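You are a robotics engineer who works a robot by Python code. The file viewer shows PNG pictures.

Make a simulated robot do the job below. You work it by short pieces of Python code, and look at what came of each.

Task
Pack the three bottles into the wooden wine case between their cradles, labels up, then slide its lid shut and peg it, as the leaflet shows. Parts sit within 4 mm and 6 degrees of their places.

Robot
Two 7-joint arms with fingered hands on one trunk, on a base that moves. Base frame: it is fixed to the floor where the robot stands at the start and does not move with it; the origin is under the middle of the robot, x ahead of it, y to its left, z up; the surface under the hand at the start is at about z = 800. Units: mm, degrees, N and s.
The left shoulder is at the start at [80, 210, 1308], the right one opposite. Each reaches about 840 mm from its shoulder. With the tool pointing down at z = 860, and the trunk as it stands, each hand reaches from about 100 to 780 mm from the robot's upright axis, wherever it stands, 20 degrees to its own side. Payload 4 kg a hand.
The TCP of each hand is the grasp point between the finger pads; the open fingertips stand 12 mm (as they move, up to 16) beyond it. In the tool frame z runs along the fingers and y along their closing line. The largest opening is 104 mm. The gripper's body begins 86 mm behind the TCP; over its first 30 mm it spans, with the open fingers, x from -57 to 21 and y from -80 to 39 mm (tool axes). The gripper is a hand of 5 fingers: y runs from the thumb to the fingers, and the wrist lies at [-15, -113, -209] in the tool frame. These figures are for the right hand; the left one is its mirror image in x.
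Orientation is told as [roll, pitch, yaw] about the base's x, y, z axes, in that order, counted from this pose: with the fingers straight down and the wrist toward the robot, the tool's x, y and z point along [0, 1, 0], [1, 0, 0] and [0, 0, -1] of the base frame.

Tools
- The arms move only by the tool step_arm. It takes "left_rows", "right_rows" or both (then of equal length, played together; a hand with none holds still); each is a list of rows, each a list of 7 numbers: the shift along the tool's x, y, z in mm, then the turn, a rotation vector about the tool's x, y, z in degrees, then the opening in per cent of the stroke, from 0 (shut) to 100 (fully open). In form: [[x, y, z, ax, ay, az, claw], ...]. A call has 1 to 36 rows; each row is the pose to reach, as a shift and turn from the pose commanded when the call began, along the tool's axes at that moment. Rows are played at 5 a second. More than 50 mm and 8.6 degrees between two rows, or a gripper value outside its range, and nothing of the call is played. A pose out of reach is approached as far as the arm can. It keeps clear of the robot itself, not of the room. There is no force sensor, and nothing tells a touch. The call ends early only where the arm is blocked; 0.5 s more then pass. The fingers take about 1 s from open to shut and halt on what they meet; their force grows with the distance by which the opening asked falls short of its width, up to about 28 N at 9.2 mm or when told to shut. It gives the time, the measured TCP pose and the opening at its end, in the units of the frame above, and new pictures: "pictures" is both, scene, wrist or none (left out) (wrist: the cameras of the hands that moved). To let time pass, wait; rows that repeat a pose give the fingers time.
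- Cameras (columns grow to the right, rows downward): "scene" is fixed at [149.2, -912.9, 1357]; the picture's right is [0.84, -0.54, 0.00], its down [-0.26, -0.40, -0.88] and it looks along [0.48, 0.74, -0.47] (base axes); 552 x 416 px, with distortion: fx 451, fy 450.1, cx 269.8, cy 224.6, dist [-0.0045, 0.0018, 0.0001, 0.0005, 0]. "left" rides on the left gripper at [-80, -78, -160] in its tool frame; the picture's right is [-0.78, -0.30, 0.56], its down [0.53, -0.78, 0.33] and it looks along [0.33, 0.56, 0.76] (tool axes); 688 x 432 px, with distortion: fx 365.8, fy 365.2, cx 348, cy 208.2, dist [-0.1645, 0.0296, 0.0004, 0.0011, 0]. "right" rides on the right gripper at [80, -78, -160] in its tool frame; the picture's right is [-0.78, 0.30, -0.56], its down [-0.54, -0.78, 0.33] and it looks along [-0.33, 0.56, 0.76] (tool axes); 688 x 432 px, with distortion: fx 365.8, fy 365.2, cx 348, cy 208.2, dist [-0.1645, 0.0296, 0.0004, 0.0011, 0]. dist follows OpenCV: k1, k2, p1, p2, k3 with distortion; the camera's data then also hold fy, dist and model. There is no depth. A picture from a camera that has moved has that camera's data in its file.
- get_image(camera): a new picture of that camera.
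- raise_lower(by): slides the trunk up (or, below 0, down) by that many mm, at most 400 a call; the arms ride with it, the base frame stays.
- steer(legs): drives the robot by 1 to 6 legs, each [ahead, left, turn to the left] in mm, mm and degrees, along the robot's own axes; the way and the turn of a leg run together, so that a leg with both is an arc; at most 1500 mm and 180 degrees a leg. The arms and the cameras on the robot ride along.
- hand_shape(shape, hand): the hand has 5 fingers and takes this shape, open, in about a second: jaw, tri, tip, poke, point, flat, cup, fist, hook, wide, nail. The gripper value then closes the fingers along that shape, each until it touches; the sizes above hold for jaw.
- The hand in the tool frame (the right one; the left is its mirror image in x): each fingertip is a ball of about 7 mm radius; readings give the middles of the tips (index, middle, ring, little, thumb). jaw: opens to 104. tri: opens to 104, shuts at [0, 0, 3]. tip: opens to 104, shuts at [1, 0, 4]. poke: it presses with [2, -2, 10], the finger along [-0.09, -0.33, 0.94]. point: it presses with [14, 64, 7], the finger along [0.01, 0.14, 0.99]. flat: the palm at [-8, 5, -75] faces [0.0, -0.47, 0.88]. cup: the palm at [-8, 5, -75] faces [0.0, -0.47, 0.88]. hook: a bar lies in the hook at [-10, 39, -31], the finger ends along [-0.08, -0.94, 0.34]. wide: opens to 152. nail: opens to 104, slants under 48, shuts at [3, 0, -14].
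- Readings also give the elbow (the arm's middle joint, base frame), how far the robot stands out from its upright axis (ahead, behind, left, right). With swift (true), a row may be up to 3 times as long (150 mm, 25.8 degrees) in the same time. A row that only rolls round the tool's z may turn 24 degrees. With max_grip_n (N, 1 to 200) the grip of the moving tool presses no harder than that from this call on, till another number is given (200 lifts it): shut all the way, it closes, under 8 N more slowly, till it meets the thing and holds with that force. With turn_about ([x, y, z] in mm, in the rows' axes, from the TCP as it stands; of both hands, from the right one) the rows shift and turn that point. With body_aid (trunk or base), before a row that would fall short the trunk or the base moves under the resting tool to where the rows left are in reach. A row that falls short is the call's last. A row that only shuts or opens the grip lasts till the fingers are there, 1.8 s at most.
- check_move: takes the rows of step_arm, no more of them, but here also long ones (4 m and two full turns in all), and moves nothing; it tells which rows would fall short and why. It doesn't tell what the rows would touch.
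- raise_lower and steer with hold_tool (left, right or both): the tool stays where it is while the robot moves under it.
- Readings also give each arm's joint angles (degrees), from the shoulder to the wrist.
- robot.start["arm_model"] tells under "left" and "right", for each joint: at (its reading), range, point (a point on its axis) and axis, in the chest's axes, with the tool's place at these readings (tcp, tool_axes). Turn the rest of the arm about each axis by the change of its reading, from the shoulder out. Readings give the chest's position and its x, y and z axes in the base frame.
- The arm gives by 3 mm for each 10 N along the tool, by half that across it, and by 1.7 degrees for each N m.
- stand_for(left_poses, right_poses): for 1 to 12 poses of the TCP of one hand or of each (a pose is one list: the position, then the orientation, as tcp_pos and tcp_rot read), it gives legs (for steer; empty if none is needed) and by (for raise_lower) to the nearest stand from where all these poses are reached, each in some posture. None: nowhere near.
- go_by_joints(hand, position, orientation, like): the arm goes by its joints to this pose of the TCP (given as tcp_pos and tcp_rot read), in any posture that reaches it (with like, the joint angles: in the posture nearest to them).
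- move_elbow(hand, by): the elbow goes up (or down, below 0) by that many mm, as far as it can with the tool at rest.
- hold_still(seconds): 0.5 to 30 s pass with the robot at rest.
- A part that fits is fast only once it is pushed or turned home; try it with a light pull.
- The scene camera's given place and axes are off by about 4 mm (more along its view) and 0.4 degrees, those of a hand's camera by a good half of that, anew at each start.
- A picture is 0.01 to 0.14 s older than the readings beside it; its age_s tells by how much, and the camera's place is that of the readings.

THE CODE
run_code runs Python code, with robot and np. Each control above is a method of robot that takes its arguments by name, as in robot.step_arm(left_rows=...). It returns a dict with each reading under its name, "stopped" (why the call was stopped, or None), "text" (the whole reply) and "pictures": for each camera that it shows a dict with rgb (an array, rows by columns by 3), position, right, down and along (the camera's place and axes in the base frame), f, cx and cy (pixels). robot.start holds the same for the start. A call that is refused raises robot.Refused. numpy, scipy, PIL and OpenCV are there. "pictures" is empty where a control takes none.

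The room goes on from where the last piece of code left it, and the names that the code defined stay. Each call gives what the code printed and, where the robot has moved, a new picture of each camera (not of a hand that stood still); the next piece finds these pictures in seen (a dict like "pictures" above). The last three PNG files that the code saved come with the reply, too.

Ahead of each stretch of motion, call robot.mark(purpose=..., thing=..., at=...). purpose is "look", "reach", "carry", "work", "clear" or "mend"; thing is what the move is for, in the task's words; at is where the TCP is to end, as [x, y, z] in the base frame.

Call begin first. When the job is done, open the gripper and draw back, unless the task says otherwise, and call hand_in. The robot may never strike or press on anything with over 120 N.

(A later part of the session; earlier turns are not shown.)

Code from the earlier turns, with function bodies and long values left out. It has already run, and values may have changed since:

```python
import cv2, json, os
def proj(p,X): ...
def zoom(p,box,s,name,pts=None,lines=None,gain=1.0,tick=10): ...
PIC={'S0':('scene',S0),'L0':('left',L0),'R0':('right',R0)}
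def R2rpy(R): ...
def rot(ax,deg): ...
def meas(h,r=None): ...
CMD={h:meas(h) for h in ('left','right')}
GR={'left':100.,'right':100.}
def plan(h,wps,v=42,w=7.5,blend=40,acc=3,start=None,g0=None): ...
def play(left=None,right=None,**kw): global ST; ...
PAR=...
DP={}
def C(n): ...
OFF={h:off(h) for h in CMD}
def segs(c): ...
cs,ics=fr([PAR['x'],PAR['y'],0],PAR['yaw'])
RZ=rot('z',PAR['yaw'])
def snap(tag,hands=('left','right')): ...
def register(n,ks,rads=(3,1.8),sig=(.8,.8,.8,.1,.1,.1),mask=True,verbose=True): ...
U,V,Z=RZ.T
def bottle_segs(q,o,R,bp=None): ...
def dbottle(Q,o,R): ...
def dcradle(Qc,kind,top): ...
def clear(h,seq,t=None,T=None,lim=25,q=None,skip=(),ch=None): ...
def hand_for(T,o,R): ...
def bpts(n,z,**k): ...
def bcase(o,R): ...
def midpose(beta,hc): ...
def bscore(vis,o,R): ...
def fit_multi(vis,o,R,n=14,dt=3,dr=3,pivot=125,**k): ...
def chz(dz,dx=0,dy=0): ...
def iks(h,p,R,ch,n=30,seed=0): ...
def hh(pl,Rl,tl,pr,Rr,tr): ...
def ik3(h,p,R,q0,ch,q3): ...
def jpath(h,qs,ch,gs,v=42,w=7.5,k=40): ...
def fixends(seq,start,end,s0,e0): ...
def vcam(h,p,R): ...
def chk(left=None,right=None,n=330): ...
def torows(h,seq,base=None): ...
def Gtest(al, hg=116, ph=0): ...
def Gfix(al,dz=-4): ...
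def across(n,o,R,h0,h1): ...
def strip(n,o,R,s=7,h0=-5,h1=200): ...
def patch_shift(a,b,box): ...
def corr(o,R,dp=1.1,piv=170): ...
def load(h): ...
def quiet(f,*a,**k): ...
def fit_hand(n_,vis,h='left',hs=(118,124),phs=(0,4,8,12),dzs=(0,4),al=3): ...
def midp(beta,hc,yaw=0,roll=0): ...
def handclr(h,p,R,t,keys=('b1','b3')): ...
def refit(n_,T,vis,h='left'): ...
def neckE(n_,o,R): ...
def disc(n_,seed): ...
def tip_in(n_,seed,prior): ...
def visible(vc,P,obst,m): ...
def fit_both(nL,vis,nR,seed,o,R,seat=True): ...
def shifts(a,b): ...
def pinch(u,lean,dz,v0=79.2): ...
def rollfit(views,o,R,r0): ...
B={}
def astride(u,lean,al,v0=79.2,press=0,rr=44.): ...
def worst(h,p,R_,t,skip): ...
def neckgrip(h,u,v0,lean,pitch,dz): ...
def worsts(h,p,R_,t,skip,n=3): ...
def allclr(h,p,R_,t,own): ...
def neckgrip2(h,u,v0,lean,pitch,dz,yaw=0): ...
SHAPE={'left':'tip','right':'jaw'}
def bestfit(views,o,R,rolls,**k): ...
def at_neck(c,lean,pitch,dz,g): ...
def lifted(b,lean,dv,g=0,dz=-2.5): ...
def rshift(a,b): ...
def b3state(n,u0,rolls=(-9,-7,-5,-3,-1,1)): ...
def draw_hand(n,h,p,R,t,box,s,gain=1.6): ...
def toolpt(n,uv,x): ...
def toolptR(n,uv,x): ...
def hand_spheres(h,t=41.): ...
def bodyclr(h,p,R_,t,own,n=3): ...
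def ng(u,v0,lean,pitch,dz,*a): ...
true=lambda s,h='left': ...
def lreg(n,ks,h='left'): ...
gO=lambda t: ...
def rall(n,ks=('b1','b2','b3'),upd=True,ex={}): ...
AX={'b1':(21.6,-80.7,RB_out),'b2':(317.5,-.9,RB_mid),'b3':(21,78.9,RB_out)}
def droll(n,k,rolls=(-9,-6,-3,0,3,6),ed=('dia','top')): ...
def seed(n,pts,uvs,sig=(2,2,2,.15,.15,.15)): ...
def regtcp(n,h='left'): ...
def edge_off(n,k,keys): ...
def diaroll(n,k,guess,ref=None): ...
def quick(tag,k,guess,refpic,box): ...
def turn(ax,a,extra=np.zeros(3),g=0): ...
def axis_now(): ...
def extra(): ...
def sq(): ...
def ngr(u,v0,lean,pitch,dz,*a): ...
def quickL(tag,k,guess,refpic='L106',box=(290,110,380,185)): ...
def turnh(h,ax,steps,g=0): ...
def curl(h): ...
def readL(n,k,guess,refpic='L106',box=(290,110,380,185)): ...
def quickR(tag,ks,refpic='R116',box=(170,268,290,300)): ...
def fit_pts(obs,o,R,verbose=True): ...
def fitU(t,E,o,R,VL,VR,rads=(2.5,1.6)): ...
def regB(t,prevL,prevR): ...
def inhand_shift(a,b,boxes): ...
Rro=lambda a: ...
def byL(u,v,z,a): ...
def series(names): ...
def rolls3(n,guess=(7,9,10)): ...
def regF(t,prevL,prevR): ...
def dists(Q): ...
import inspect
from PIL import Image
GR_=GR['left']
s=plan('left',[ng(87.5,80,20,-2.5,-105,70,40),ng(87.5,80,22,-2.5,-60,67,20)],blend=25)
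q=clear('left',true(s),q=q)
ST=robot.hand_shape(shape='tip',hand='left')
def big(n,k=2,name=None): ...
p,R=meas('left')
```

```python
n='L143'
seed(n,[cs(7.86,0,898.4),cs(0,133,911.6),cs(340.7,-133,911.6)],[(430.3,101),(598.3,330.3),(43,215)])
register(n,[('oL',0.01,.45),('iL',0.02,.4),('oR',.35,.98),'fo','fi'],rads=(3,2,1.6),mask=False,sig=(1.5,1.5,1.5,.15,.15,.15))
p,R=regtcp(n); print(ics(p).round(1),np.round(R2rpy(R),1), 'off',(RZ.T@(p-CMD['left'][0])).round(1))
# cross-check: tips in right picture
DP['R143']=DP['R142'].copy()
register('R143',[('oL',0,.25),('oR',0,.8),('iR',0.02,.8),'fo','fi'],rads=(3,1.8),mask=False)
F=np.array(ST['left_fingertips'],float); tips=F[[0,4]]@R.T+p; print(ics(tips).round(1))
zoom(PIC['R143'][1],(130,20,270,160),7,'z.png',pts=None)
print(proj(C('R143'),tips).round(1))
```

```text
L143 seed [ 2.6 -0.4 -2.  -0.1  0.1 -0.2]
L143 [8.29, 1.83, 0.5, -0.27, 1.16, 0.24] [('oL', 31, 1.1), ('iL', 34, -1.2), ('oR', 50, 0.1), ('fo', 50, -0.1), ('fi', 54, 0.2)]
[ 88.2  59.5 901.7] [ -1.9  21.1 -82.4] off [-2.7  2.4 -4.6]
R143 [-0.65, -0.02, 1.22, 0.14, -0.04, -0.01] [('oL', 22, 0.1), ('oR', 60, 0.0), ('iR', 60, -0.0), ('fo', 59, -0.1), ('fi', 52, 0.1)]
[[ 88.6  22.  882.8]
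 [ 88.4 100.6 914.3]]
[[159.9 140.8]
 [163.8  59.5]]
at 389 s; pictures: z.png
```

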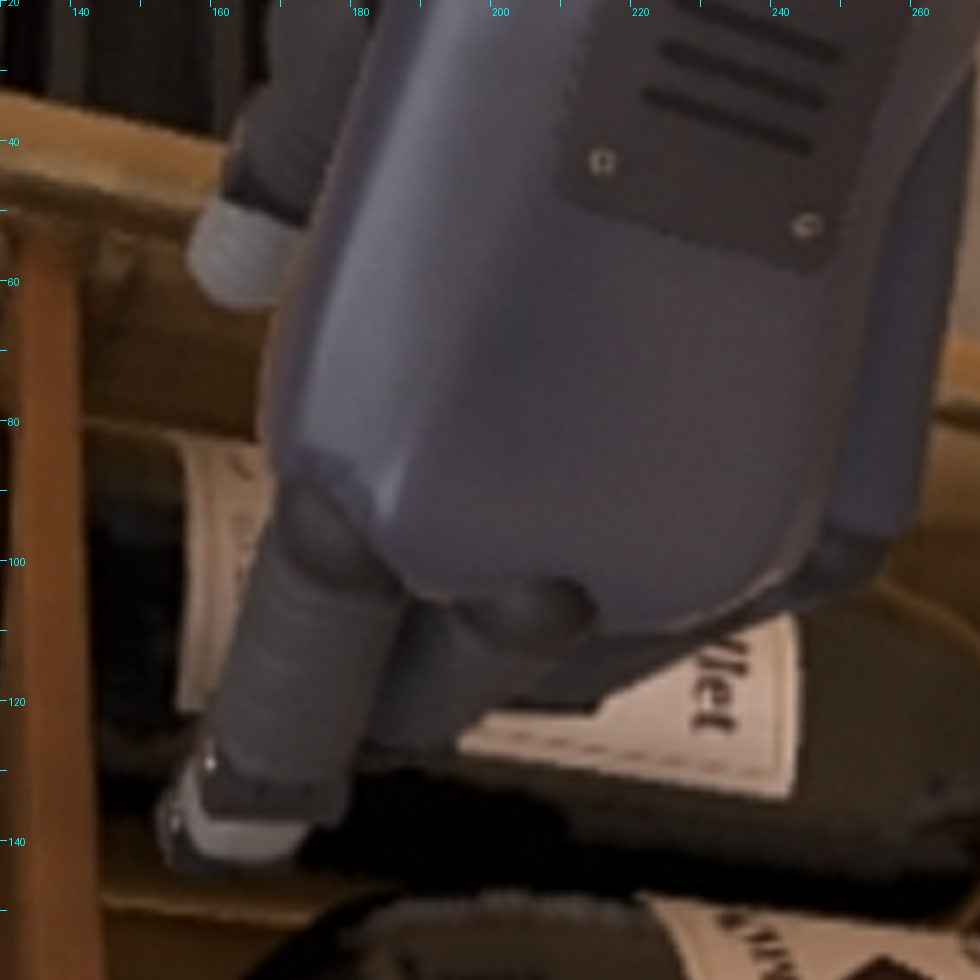

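```python
seed(n,[cs(7.86,0,898.4),cs(0,133,911.6),cs(340.7,-133,911.6)],[(430.3,101),(598.3,330.3),(43,215)])
register(n,[('oL',0.01,.45),('oR',.35,.98),'fo','fi'],rads=(2.5,2,1.6),mask=False,sig=(1.5,1.5,1.5,.15,.15,.15))
p,R=regtcp(n); print(ics(p).round(1),np.round(R2rpy(R),1), 'off',(RZ.T@(p-CMD['left'][0])).round(1))
tips=F[[0,4]]@R.T+p; print(ics(tips).round(1)); print(proj(C('R143'),tips).round(1))
D=segs(PAR)
L=[np.linspace(*D[k],30) for k in ('oL','iL','oR','iR','fo','fi','rfL0','rfL1','rfL2','rfL3')]
zoom(C(n),(380,200,620,400),5,'z.png',lines=L,gain=1.4)
zoom(C(n),(380,200,620,400),5,'z2.png',gain=1.8)
```

```text
L143 seed [ 2.6 -0.4 -2.  -0.1  0.1 -0.2]
L143 [2.8, -0.67, -0.92, -0.02, 0.08, -0.04] [('oL', 44, -0.0), ('oR', 50, 0.0), ('fo', 51, -0.3), ('fi', 55, 0.4)]
[ 88.5  57.5 904. ] [ -2.7  22.  -82.9] off [-2.4  0.3 -2.3]
[[ 88.6  20.2 884.6]
 [ 89.1  98.4 917.2]]
[[160.4 141.2]
 [165.3  59.1]]
at 389 s; pictures: z.png, z2.png
```

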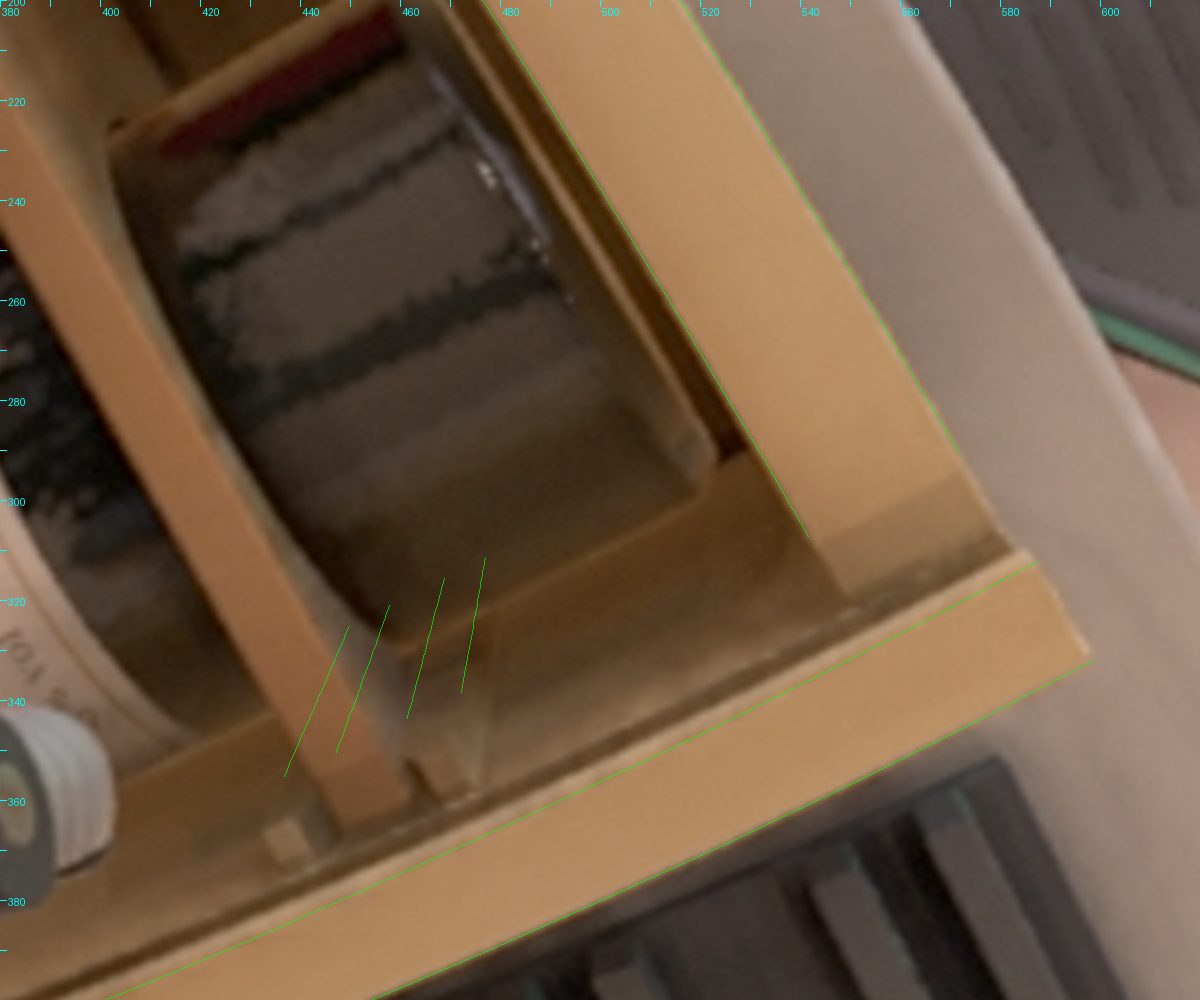

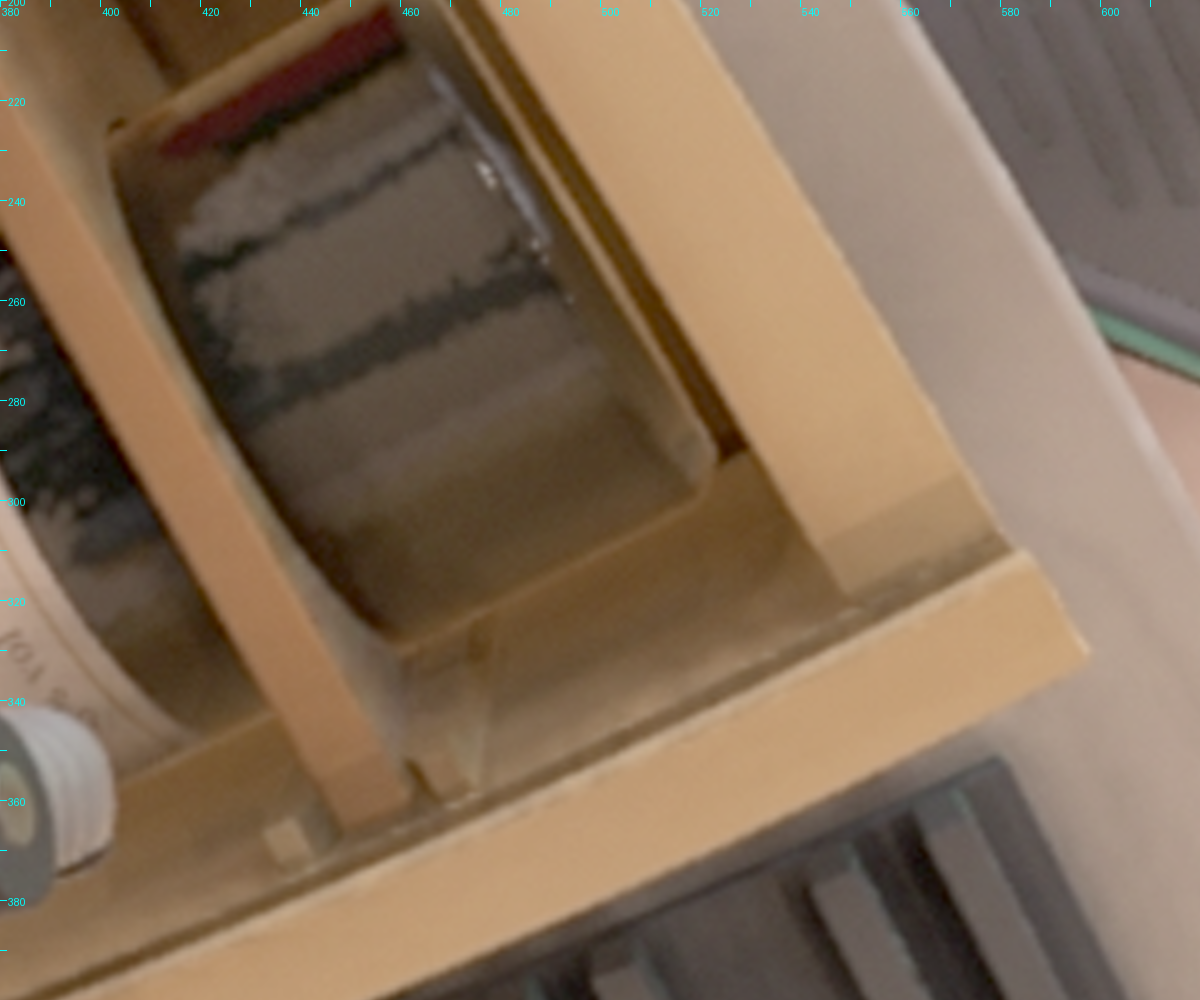

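```python
OFF['left']=(RZ@np.array([-2.6,0.6,-0.8]),np.eye(3))
robot.mark(purpose='mend',thing='left bottle (label up)',at=list(map(float,neckgrip('left',87.5,80,22,-2.5,-12.5)[0])))
s=plan('left',[ng(87.5,80,22,-2.5,-30,67,14),ng(87.5,80,22,-2.5,-12.5,67,8)],v=14,blend=10)
r=play(left=s)
snap('144'); curl('left')
print(ics(meas('left')[0]).round(1),ics(neckgrip('left',87.5,80,22,-2.5,-12.5)[0]).round(1))
big('L144'); zoom(PIC['R144'][1],(120,20,300,180),6,'z.png',gain=1.5)
```

```text
t 390.5 stopped None
left [599.9 -17.2 864.2] [ -2.6  22.3 -82.6] w 71.3 err [-3.   0.4  0.5] [0.29, 0.13, -0.02] q [-48.   30.   35.   73.2  -2.2 -94.3 -65.3] elb [336.4, 80.4, 1038.5]
tips [0.5, 41.8, 4.1] [-0.3, -41.6, 2.8] curl -46.8
[ 87.2  75.5 864.2] [ 87.5  75.3 862.9]
at 390 s; pictures: scene, left, L144.png, z.png
```

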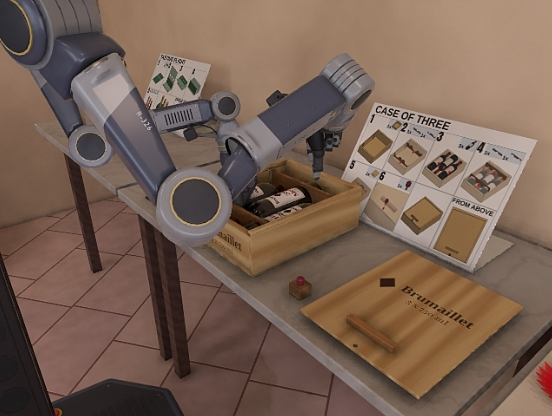

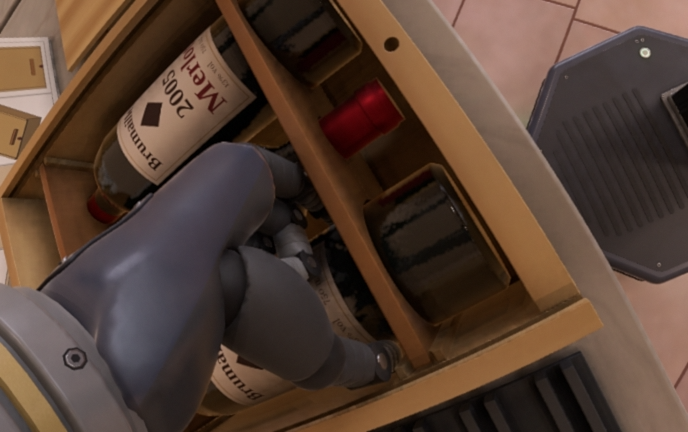

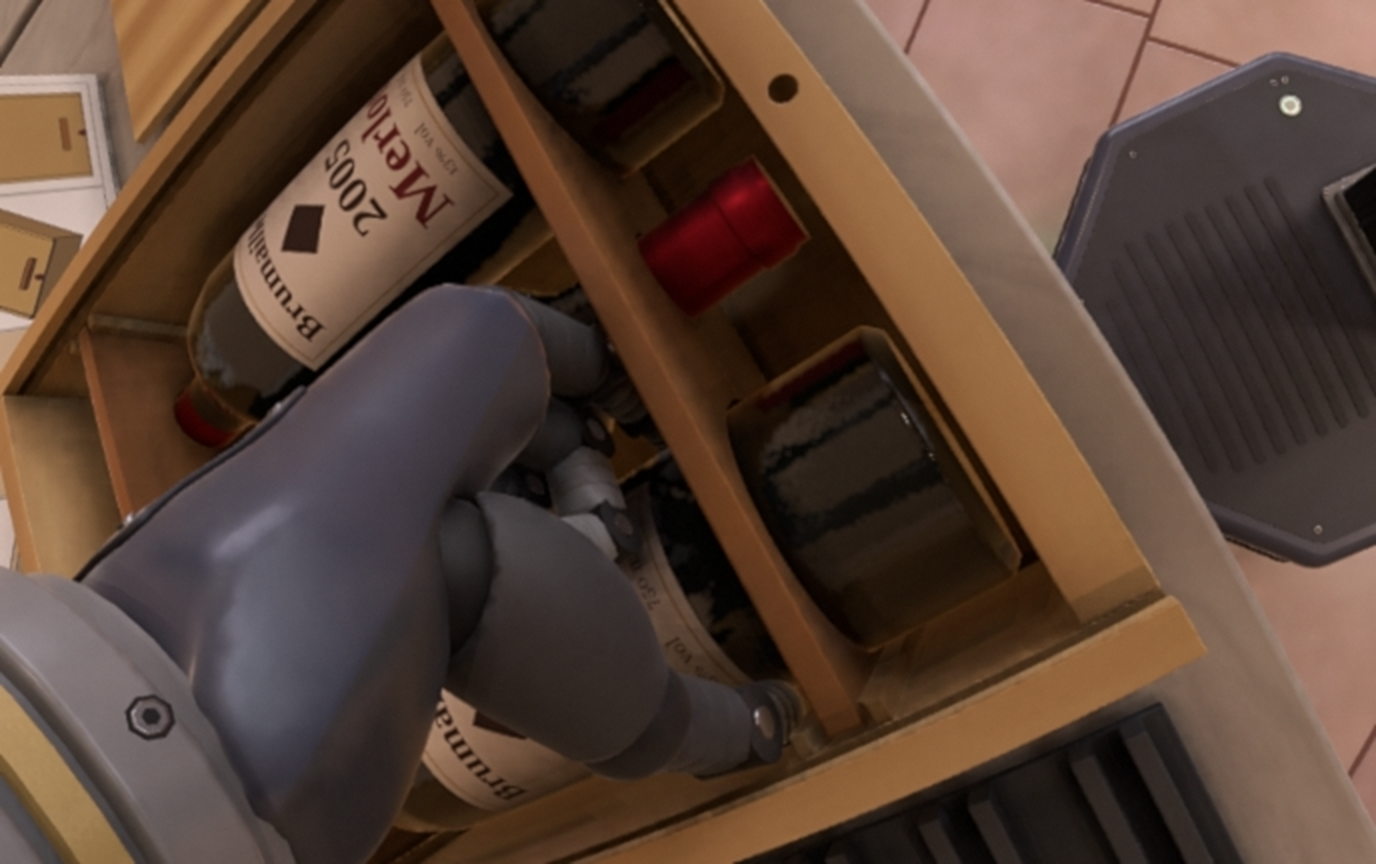

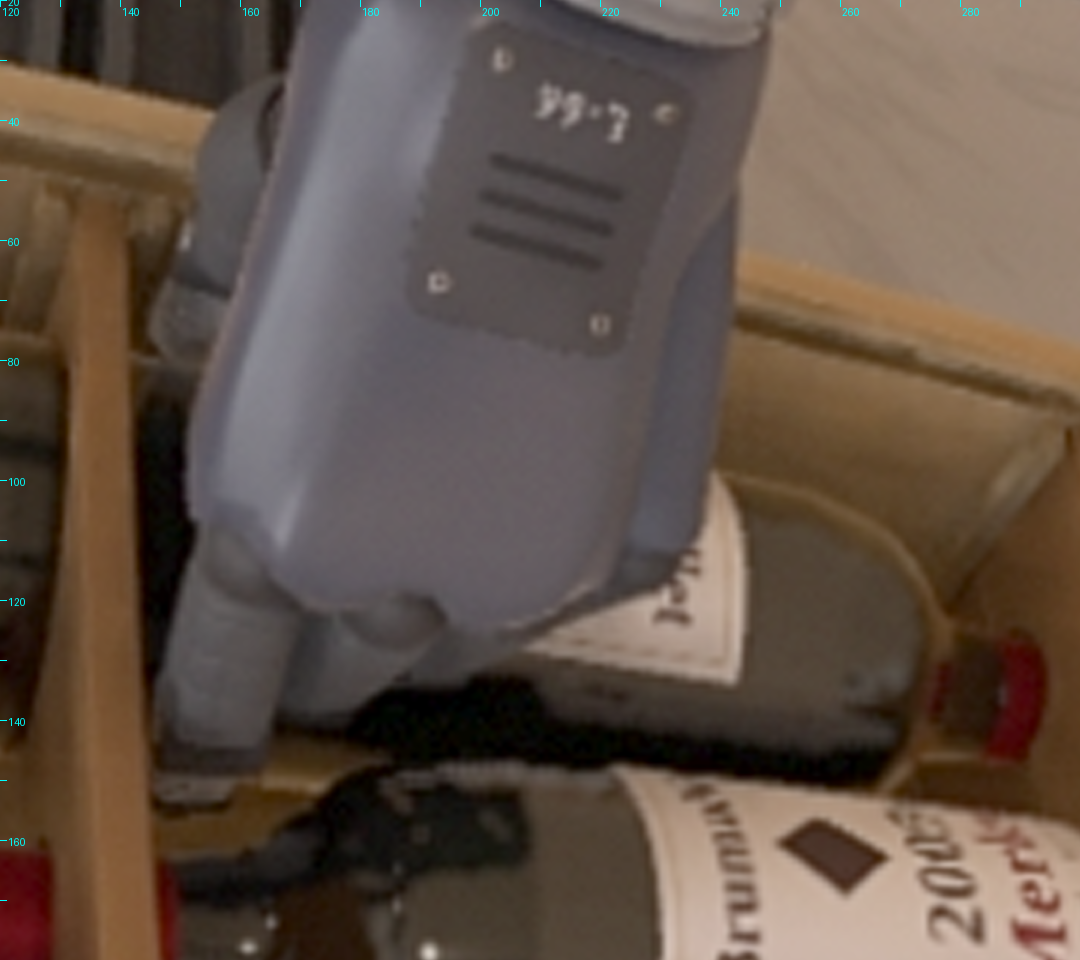

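```python
n='L144'
seed(n,[cs(7.86,0,898.4),cs(0,133,911.6)],[(391.3,44),(602.5,325.5)])
register(n,[('oL',0.01,.4),('oR',.45,.98),('fo',0,.9),('fi',0,.9)],rads=(3,2,1.6),mask=False,sig=(1.5,1.5,1.5,.15,.15,.15))
p,R=regtcp(n); print(ics(p).round(1),np.round(R2rpy(R),1), 'off',(RZ.T@(p-CMD['left'][0])).round(1))
print(B)
```

```text
L144 seed [ 2.  -0.2 -1.4  0.  -0.   0.1]
L144 [2.73, -0.1, -0.74, -0.05, 0.2, -0.08] [('oL', 40, -0.0), ('oR', 38, 0.0), ('fo', 40, -0.3), ('fi', 45, 0.3)]
[ 87.1  74.1 862.4] [ -2.6  22.  -82.8] off [-3.  -0.6 -1.3]
{'b1': (array([ 555.8, -180.5,  851.3]), array([[-0. ,  0.1,  1. ],
       [ 0.1, -1. ,  0.1],
       [ 1. ,  0.1,  0. ]])), 'b2': (array([837.3, -63.2, 851.3]), array([[-0. , -0.1, -1. ],
       [ 0.1,  1. , -0.1],
       [ 1. , -0.1, -0. ]])), 'b3': (array([535.9, -22.2, 851.3]), array([[-0. ,  0.1,  1. ],
       [ 0.1, -1. ,  0.1],
       [ 1. ,  0.1,  0. ]]))}
at 390 s; pictures: none, as the robot has not moved
```

```python
def labseg(n,k,roll,key,u0=None):
    _,v0,Rn=AX[k]; u0={'b1':22.3,'b2':316.6,'b3':23}[k]; o=cs(u0,v0,851.3); R=rot(U,-roll)@Rn
    sg=bottle_segs(C(n),o,R)[key]; return [o+np.array(s)@R.T for s in sg]
for k in ('b3','b1','b2'):
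    for key in ('side+1','side-1'):
        try:
            print(k,key,[proj(C('R143'),s).round(1).tolist() for s in labseg('R143',k,8.9,key)], [proj(C('R143'),s).round(1).tolist() for s in labseg('R143',k,0,key)])
        except Exception as e: print(k,key,e)
```

```text
b3 side+1 [[[154.8, 121.3], [242.9, 134.0]]] [[[153.9, 126.9], [241.8, 138.8]]]
b3 side-1 'side-1'
b1 side+1 [[[169.8, 274.2], [272.4, 265.9]]] [[[169.1, 280.0], [271.1, 270.9]]]
b1 side-1 'side-1'
b2 side+1 'side+1'
b2 side-1 [[[308.1, 197.1], [229.0, 193.3]]] [[[306.8, 201.5], [227.8, 198.5]]]
at 390 s; pictures: none, as the robot has not moved
```

```python
from scipy.ndimage import map_coordinates
def edge_y(rgb,xs,y0f,rad=7):
    g=cv2.GaussianBlur(rgb.astype(np.float32).mean(2),(0,0),.6); out=[]
    for x in xs:
        ys=y0f(x)+np.arange(-rad,rad,.1); v=map_coordinates(g,[ys,np.full_like(ys,x)],order=1); d=-np.gradient(cv2.GaussianBlur(v[:,None],(1,0),sigmaX=.01,sigmaY=4)[:,0])
        i=int(np.argmax(d)); lo,hi=max(0,i-12),min(len(d),i+13); w=np.clip(d[lo:hi],0,None)**2; out.append((ys[lo:hi]*w).sum()/w.sum())
    return np.array(out)
GA={'b3':('side+1',np.arange(229,240),8.9),'b1':('side+1',np.arange(255,269),7.7),'b2':('side-1',np.arange(234,262),8.7)}
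def gauge(n,k,guess,xs=None):
    key,xs0,r0=GA[k]; xs=xs0 if xs is None else xs
    def yl(roll):
        a=proj(C('R142'),labseg('R142',k,roll,key)[0]); return lambda x:a[0,1]+(x-a[0,0])*(a[1,1]-a[0,1])/(a[1,0]-a[0,0])
    y_ref=edge_y(PIC['R142'][1]['rgb'],xs,yl(r0),3); y=edge_y(PIC[n][1]['rgb'],xs,yl(guess),5)
    try: ref=patch_shift(PIC['R142'][1],PIC[n][1],(40,265,130,345))[1]
    except Exception: ref=0
    dy=np.median(y-y_ref)-ref; rr=np.linspace(-14,14,29); dd=[np.mean(yl(r_)(xs)-yl(r0)(xs)) for r_ in rr]
    return round(float(np.interp(dy,dd[::-1],rr[::-1])),1),round(float(np.std(y-y_ref)),2),ref
def allg(n,g=(7.7,8.7,8.9)): print(n,{k:gauge(n,k,x) for k,x in zip(('b1','b2','b3'),g)})
allg('R143'); allg('R144')
robot.mark(purpose='mend',thing='left bottle (label up)',at=list(map(float,neckgrip('left',87.5,80,22,-2.5,-12.5)[0])))
p0,R0=CMD['left']
r=play(left=[(p0,R0,0)]*3); curl('left')
snap('145'); allg('R145')
```

```text
R143 {'b1': (7.7, 0.03, 0.05999999865889549), 'b2': (8.8, 0.04, 0.05999999865889549), 'b3': (9.0, 0.04, 0.05999999865889549)}
R144 {'b1': (7.5, 0.14, -0.5400000214576721), 'b2': (8.4, 0.13, -0.5400000214576721), 'b3': (8.5, 0.05, -0.5400000214576721)}
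t 392.2 stopped None
left [600.8 -17.  865.8] [ -2.6  22.3 -82.5] w 57.4 err [-2.1  0.6  2.1] [0.29, 0.13, 0.08] q [-48.   30.   34.9  73.3  -2.4 -94.4 -65.1] elb [336.4, 80.4, 1038.5]
tips [-0.9, 40.2, 4.0] [0.0, -35.4, 2.6] curl -55.6
R145 {'b1': (7.7, 0.05, -0.05999999865889549), 'b2': (8.6, 0.04, -0.05999999865889549), 'b3': (9.0, 0.06, -0.05999999865889549)}
at 392 s; pictures: scene, left
```

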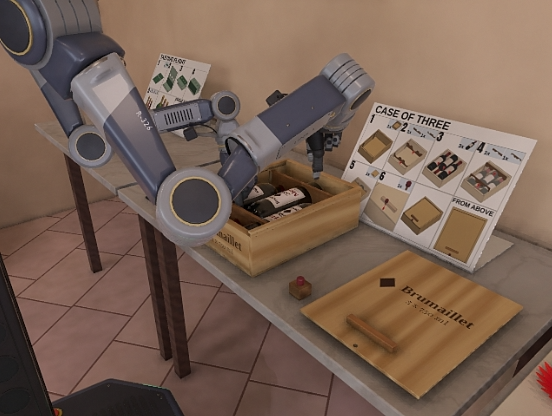

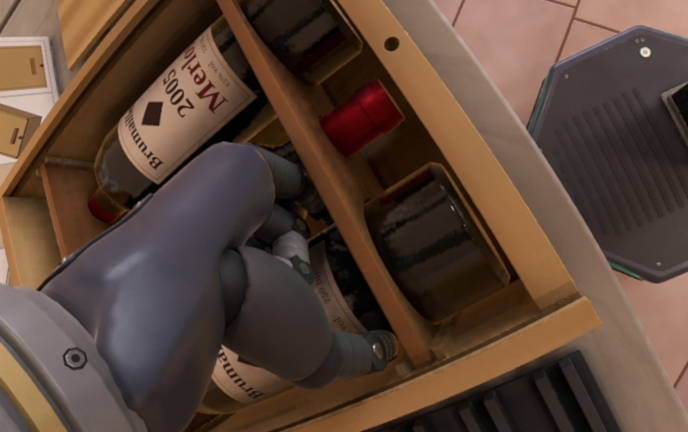

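```python
robot.mark(purpose='work',thing='left bottle (label up)',at=list(map(float,neckgrip('left',87.5,80,30,-2.5,-12.5)[0])))
p0,R0=CMD['left']; P0=(p0.copy(),R0.copy()); ax=p0+R0@np.array([0,1.,12.5])
r=play(left=turnh('left',ax,((-2,(0,-.3,.5)),(-4.5,(0,-.6,.9)),(-7,(0,-.9,1.)),(-9,(0,-1.,1.))))); curl('left')
snap('146'); allg('R146',(7.7,8.7,3))
zoom(PIC['R146'][1],(120,20,300,180),6,'z.png',gain=1.5)
```

```text
t 393.4 stopped None
left [601.9 -20.6 865.6] [ -2.7  30.9 -82.4] w 56.5 err [-1.3 -0.2  1.6] [-0.12, 0.16, 0.25] q [-48.3  33.4  31.   67.7 -10.2 -95.8 -60.6] elb [344.4, 68.5, 1046.4]
tips [-0.5, 41.1, 4.1] [0.0, -35.4, 2.6] curl -58.1
R146 {'b1': (7.5, 0.14, -0.6899999976158142), 'b2': (8.3, 0.13, -0.6899999976158142), 'b3': (0.2, 0.06, -0.6899999976158142)}
at 393 s; pictures: scene, left, z.png
```

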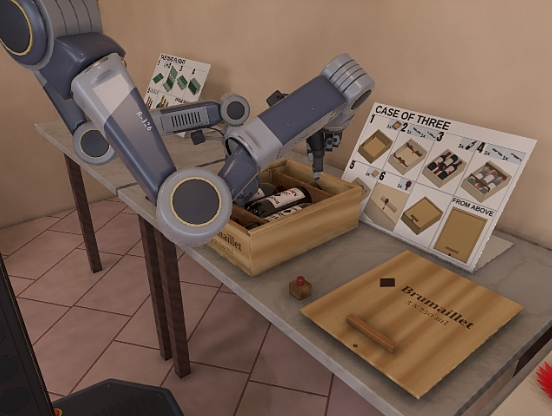

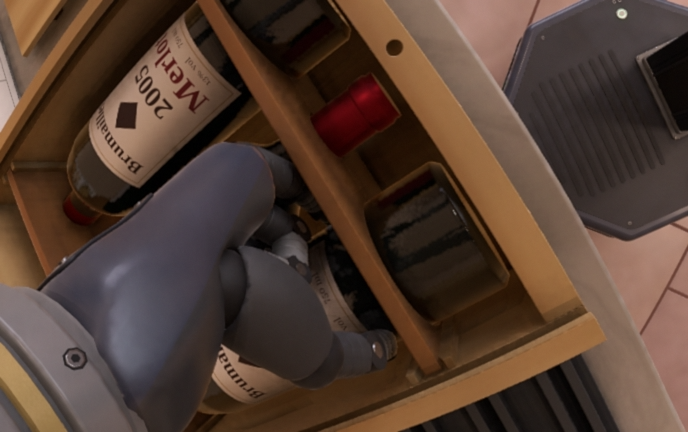

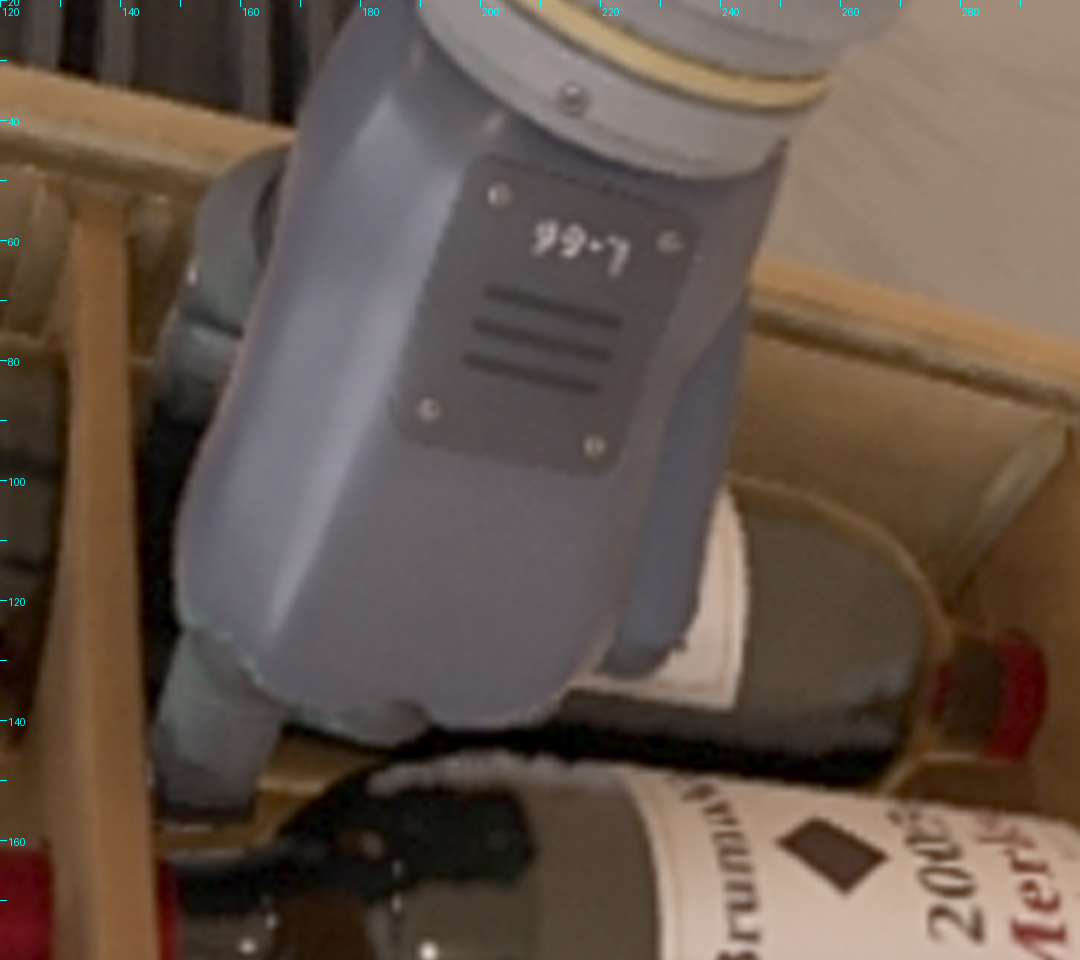

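```python
def allg(n,g=(7.7,8.7,8.9),ks=('b1','b2','b3')):
    o={k:gauge(n,k,x) for k,x in zip(('b1','b2','b3'),g) if k in ks}; print(n,{k:(round(v[0]-v[2]*{'b1':.35,'b2':.6,'b3':.9}[k],1),v[1]) for k,v in o.items()},'ref',round(list(o.values())[0][2],2))
snap('146b',('right',)); allg('R146b',(7.7,8.7,1))
keep=CMD['left']; CMD['left']=P0
s=turnh('left',ax,((-10.8,(0,-1.1,1.)),(-12,(0,-1.2,1.)))); CMD['left']=keep
r=play(left=s); curl('left')
snap('147'); allg('R147',(7.7,8.7,-2))
zoom(PIC['R147'][1],(120,20,300,180),6,'z.png',gain=1.5)
```

```text
R146b {'b1': (7.8, 0.14), 'b2': (8.7, 0.13), 'b3': (0.9, 0.06)} ref -0.67
t 394.2 stopped None
left [600.1 -22.8 866.2] [ -2.8  33.9 -82.9] w 47.4 err [-3.2 -1.6  2.6] [-0.13, 0.23, -0.19] q [-48.3  35.   29.6  65.1 -12.7 -96.4 -59.2] elb [348.3, 63.6, 1054.2]
tips [2.5, 36.2, 4.4] [1.1, -32.3, 3.8] curl -58.1
R147 {'b1': (8.0, 0.04), 'b2': (8.5, 0.11), 'b3': (-0.4, 0.89)} ref -0.99
at 394 s; pictures: scene, left, z.png
```

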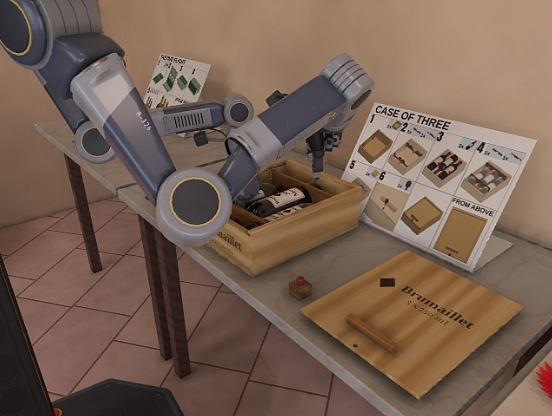

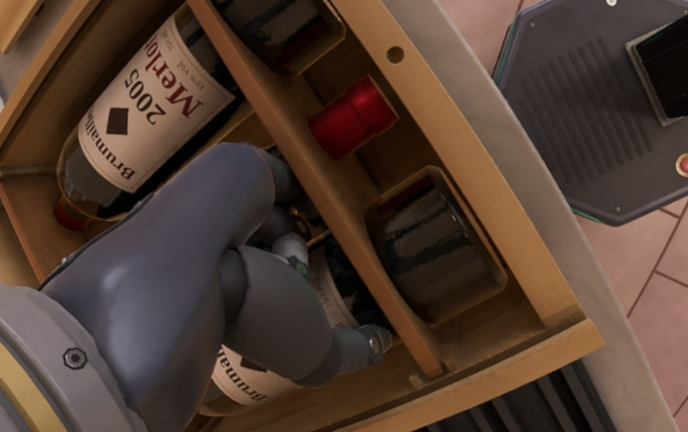

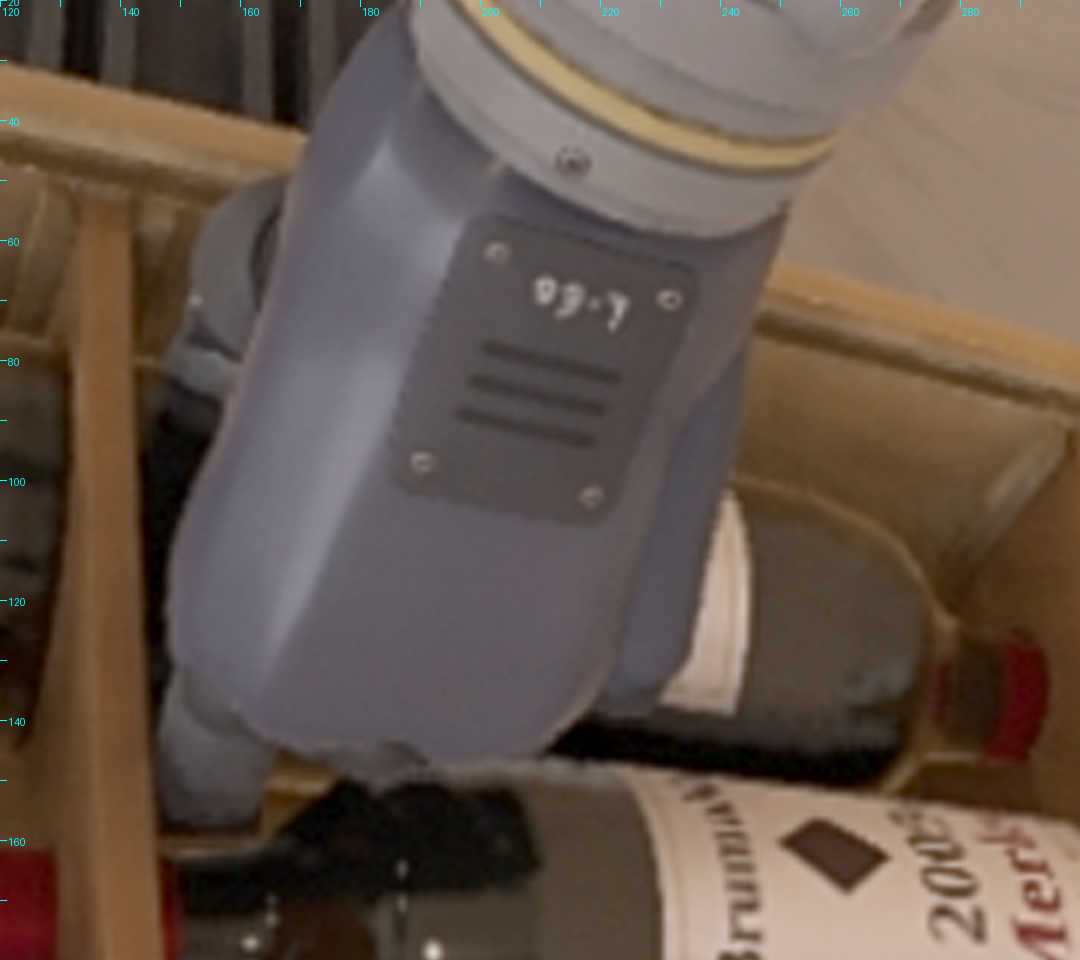

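```python
GA['b3']=('side+1',np.arange(234,241),8.9)
allg('R146b',(7.7,8.7,1)); allg('R147',(7.7,8.7,-2))
n='L147'
seed(n,[cs(7.86,0,898.4),cs(0,133,911.6)],[(395.5,54.5),(605,345)])
register(n,[('oL',0.01,.4),('oR',.5,.95),('fo',0,.9),('fi',0,.9)],rads=(3,2,1.6),mask=False,sig=(1.5,1.5,1.5,.15,.15,.15))
p,R=regtcp(n); print(ics(p).round(1),np.round(R2rpy(R),1), 'off',(RZ.T@(p-CMD['left'][0])).round(1))
F=np.array(ST['left_fingertips'],float); tips=ics(F[[0,4]]@R.T+p); print(tips.round(1), np.hypot(tips[:,1]-80,tips[:,2]-851.3).round(1))
print(bodyclr('left',p,R,35,'b3',4))
big('L147'); big('L146')
```

```text
R146b {'b1': (7.8, 0.14), 'b2': (8.7, 0.13), 'b3': (0.9, 0.04)} ref -0.67
R147 {'b1': (8.0, 0.04), 'b2': (8.5, 0.11), 'b3': (-0.5, 0.1)} ref -0.99
L147 seed [ 1.3 -0.3 -1.5  0.  -0.   0.1]
L147 [2.17, -0.12, -1.55, -0.0, 0.22, -0.01] [('oL', 34, -0.0), ('oR', 7, 0.0), ('fo', 40, -0.3), ('fi', 45, 0.3)]
[ 85.7  70.3 863.9] [ -2.6  33.7 -83. ] off [-4.4 -0.8  0.3]
[[ 87.7  42.6 840.1]
 [ 86.8  99.3 878.7]] [39.  33.5]
b2 -2.7@26,-51 upF -0.5@31,-62 b3 -0.5@35,-10 crF 5.8@35,-10
at 394 s; pictures: L147.png, L146.png
```

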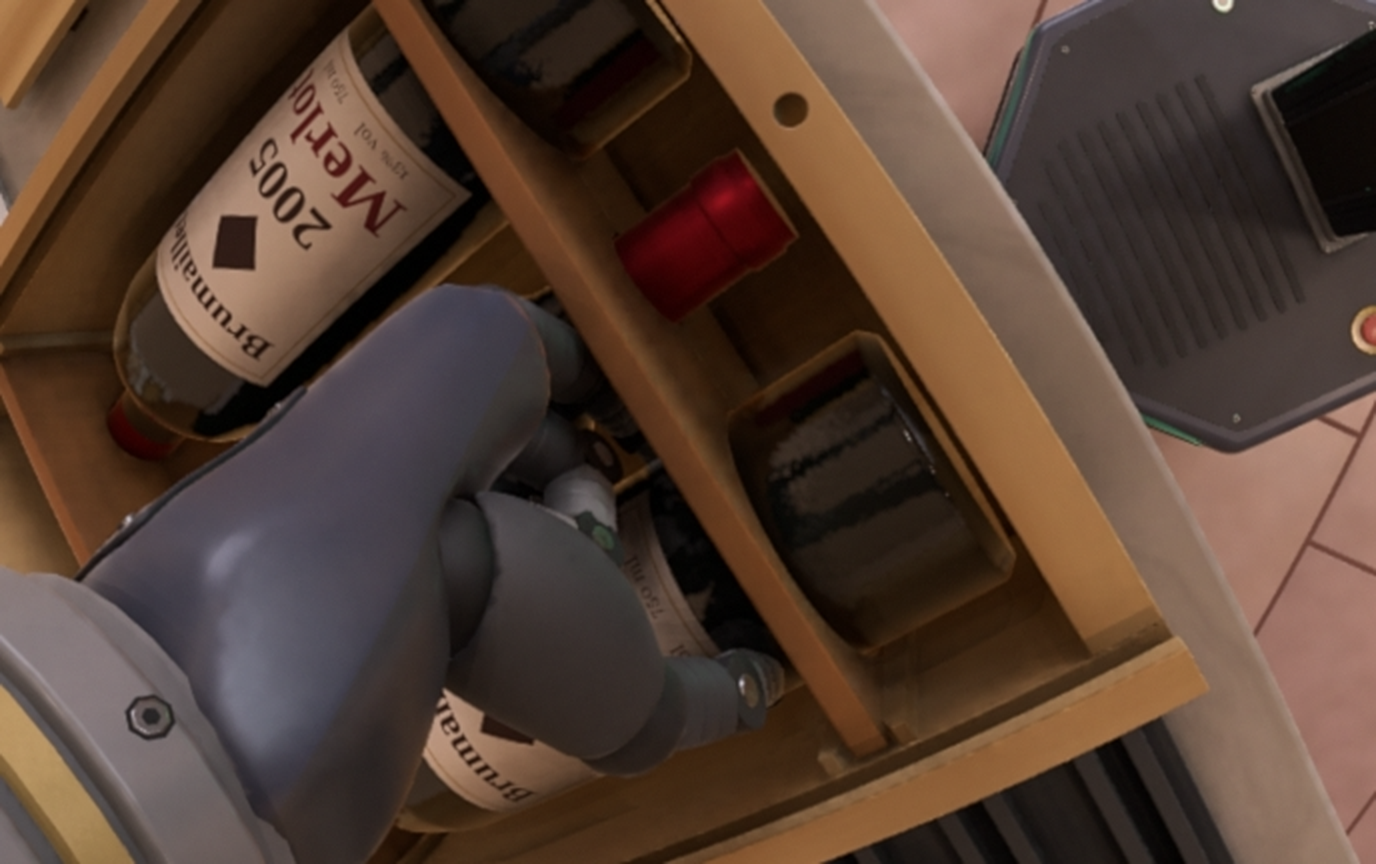

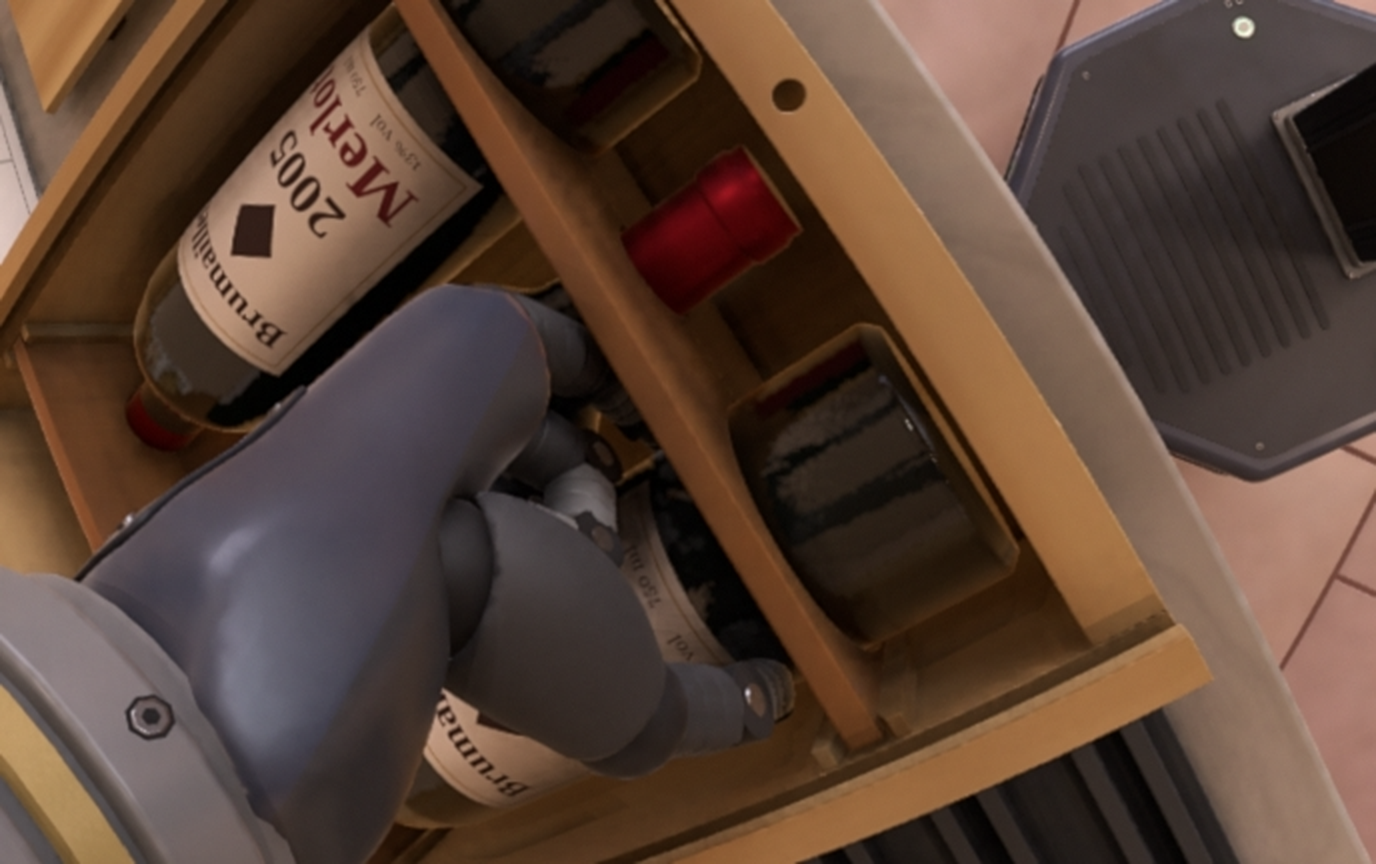

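```python
robot.mark(purpose='clear',thing='left bottle (label up)',at=list(map(float,neckgrip('left',87.5,80,22,-2.5,-13.5)[0])))
p0,R0=CMD['left']
OFF['left']=(RZ@np.array([-3.2,-0.2,-0.6]),np.eye(3))
s=[(p0,R0,66.5),(p0,R0,66.5),ng(87.5,80,30,-2.5,-13.5,66.5),ng(87.5,80,25,-2.5,-13,66.5),ng(87.5,80,22,-2.5,-12.5,66.5)]
r=play(left=s); curl('left')
snap('148'); allg('R148',(7.7,8.7,0))
zoom(PIC['R148'][1],(120,20,300,180),6,'z.png',gain=1.5)
```

```text
t 396.6 stopped None
left [600.7 -17.8 864.2] [ -2.6  22.5 -82.7] w 68.8 err [-2.7 -1.   0.7] [0.48, 0.16, -0.12] q [-47.4  29.8  34.2  73.2  -1.9 -94.4 -65.1] elb [334.5, 85.4, 1039.9]
tips [-0.5, 42.1, 3.7] [-0.3, -40.4, 3.6] curl -46.6
R148 {'b1': (9.1, 0.14), 'b2': (8.7, 0.14), 'b3': (3.1, 0.05)} ref -0.87
at 397 s; pictures: scene, left, z.png
```

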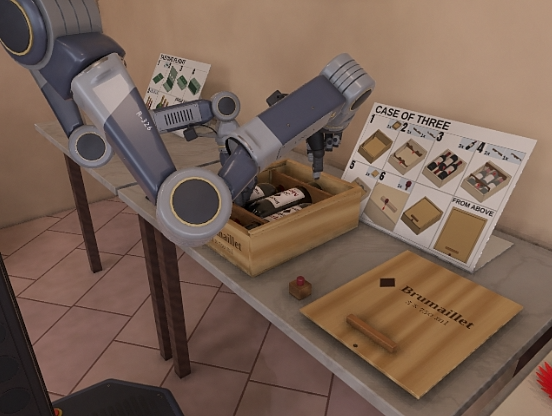

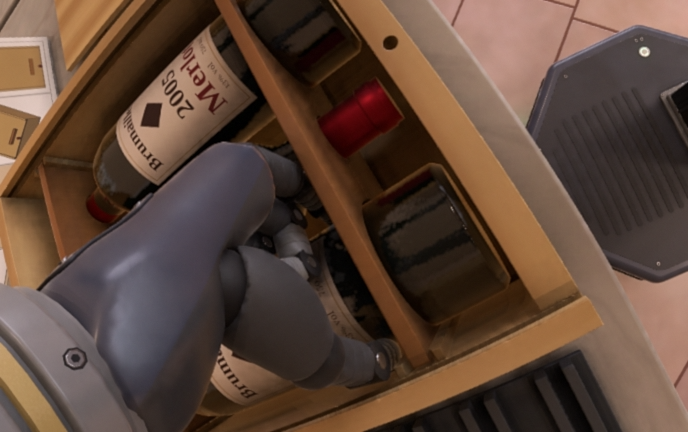

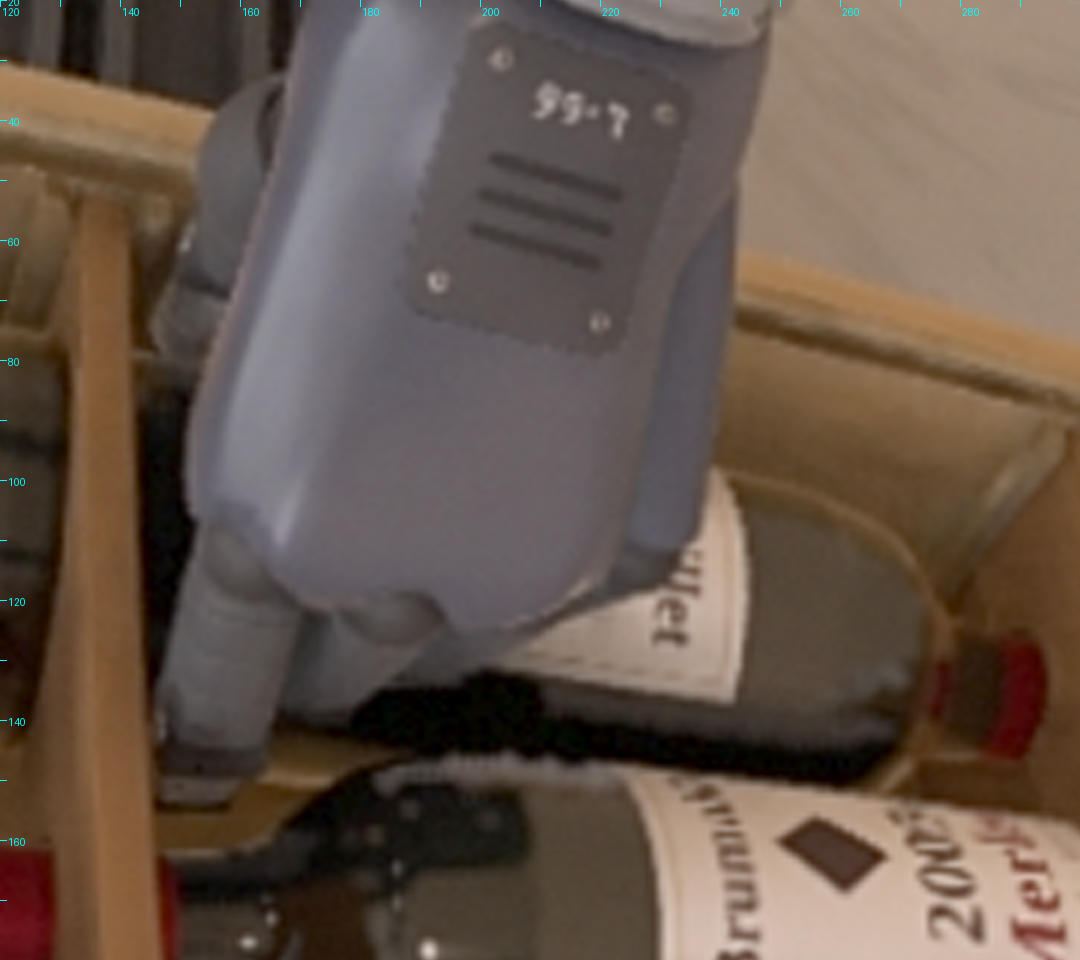

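```python
robot.mark(purpose='work',thing='left bottle (label up)',at=list(map(float,neckgrip('left',87.5,80,28,-2.5,-12.5)[0])))
p0,R0=CMD['left']; P0=(p0.copy(),R0.copy()); ax=p0+R0@np.array([0,1.,12.5])
r=play(left=[(p0,R0,0)]*3); c=curl('left')
if c<=-54:
    r=play(left=turnh('left',ax,((-2,(0,-.3,.5)),(-4.3,(0,-.6,.8)),(-5.8,(0,-.8,.8))))); curl('left')
snap('149',('right',)); allg('R149',(9,8.7,-2))
```

```text
t 397.7 stopped None
left [600.2 -16.4 863.8] [ -2.9  22.3 -82.8] w 59.9 err [-3.2  0.4  0.3] [0.25, 0.41, -0.1] q [-47.4  29.8  34.2  73.2  -1.8 -94.5 -65.2] elb [331.8, 81.6, 1038.0]
tips [1.6, 38.9, 4.2] [1.8, -36.7, 3.3] curl -52.2
R149 {'b1': (8.9, 0.11), 'b2': (8.7, 0.13), 'b3': (3.0, 0.05)} ref -0.4
at 398 s; pictures: scene, left
```

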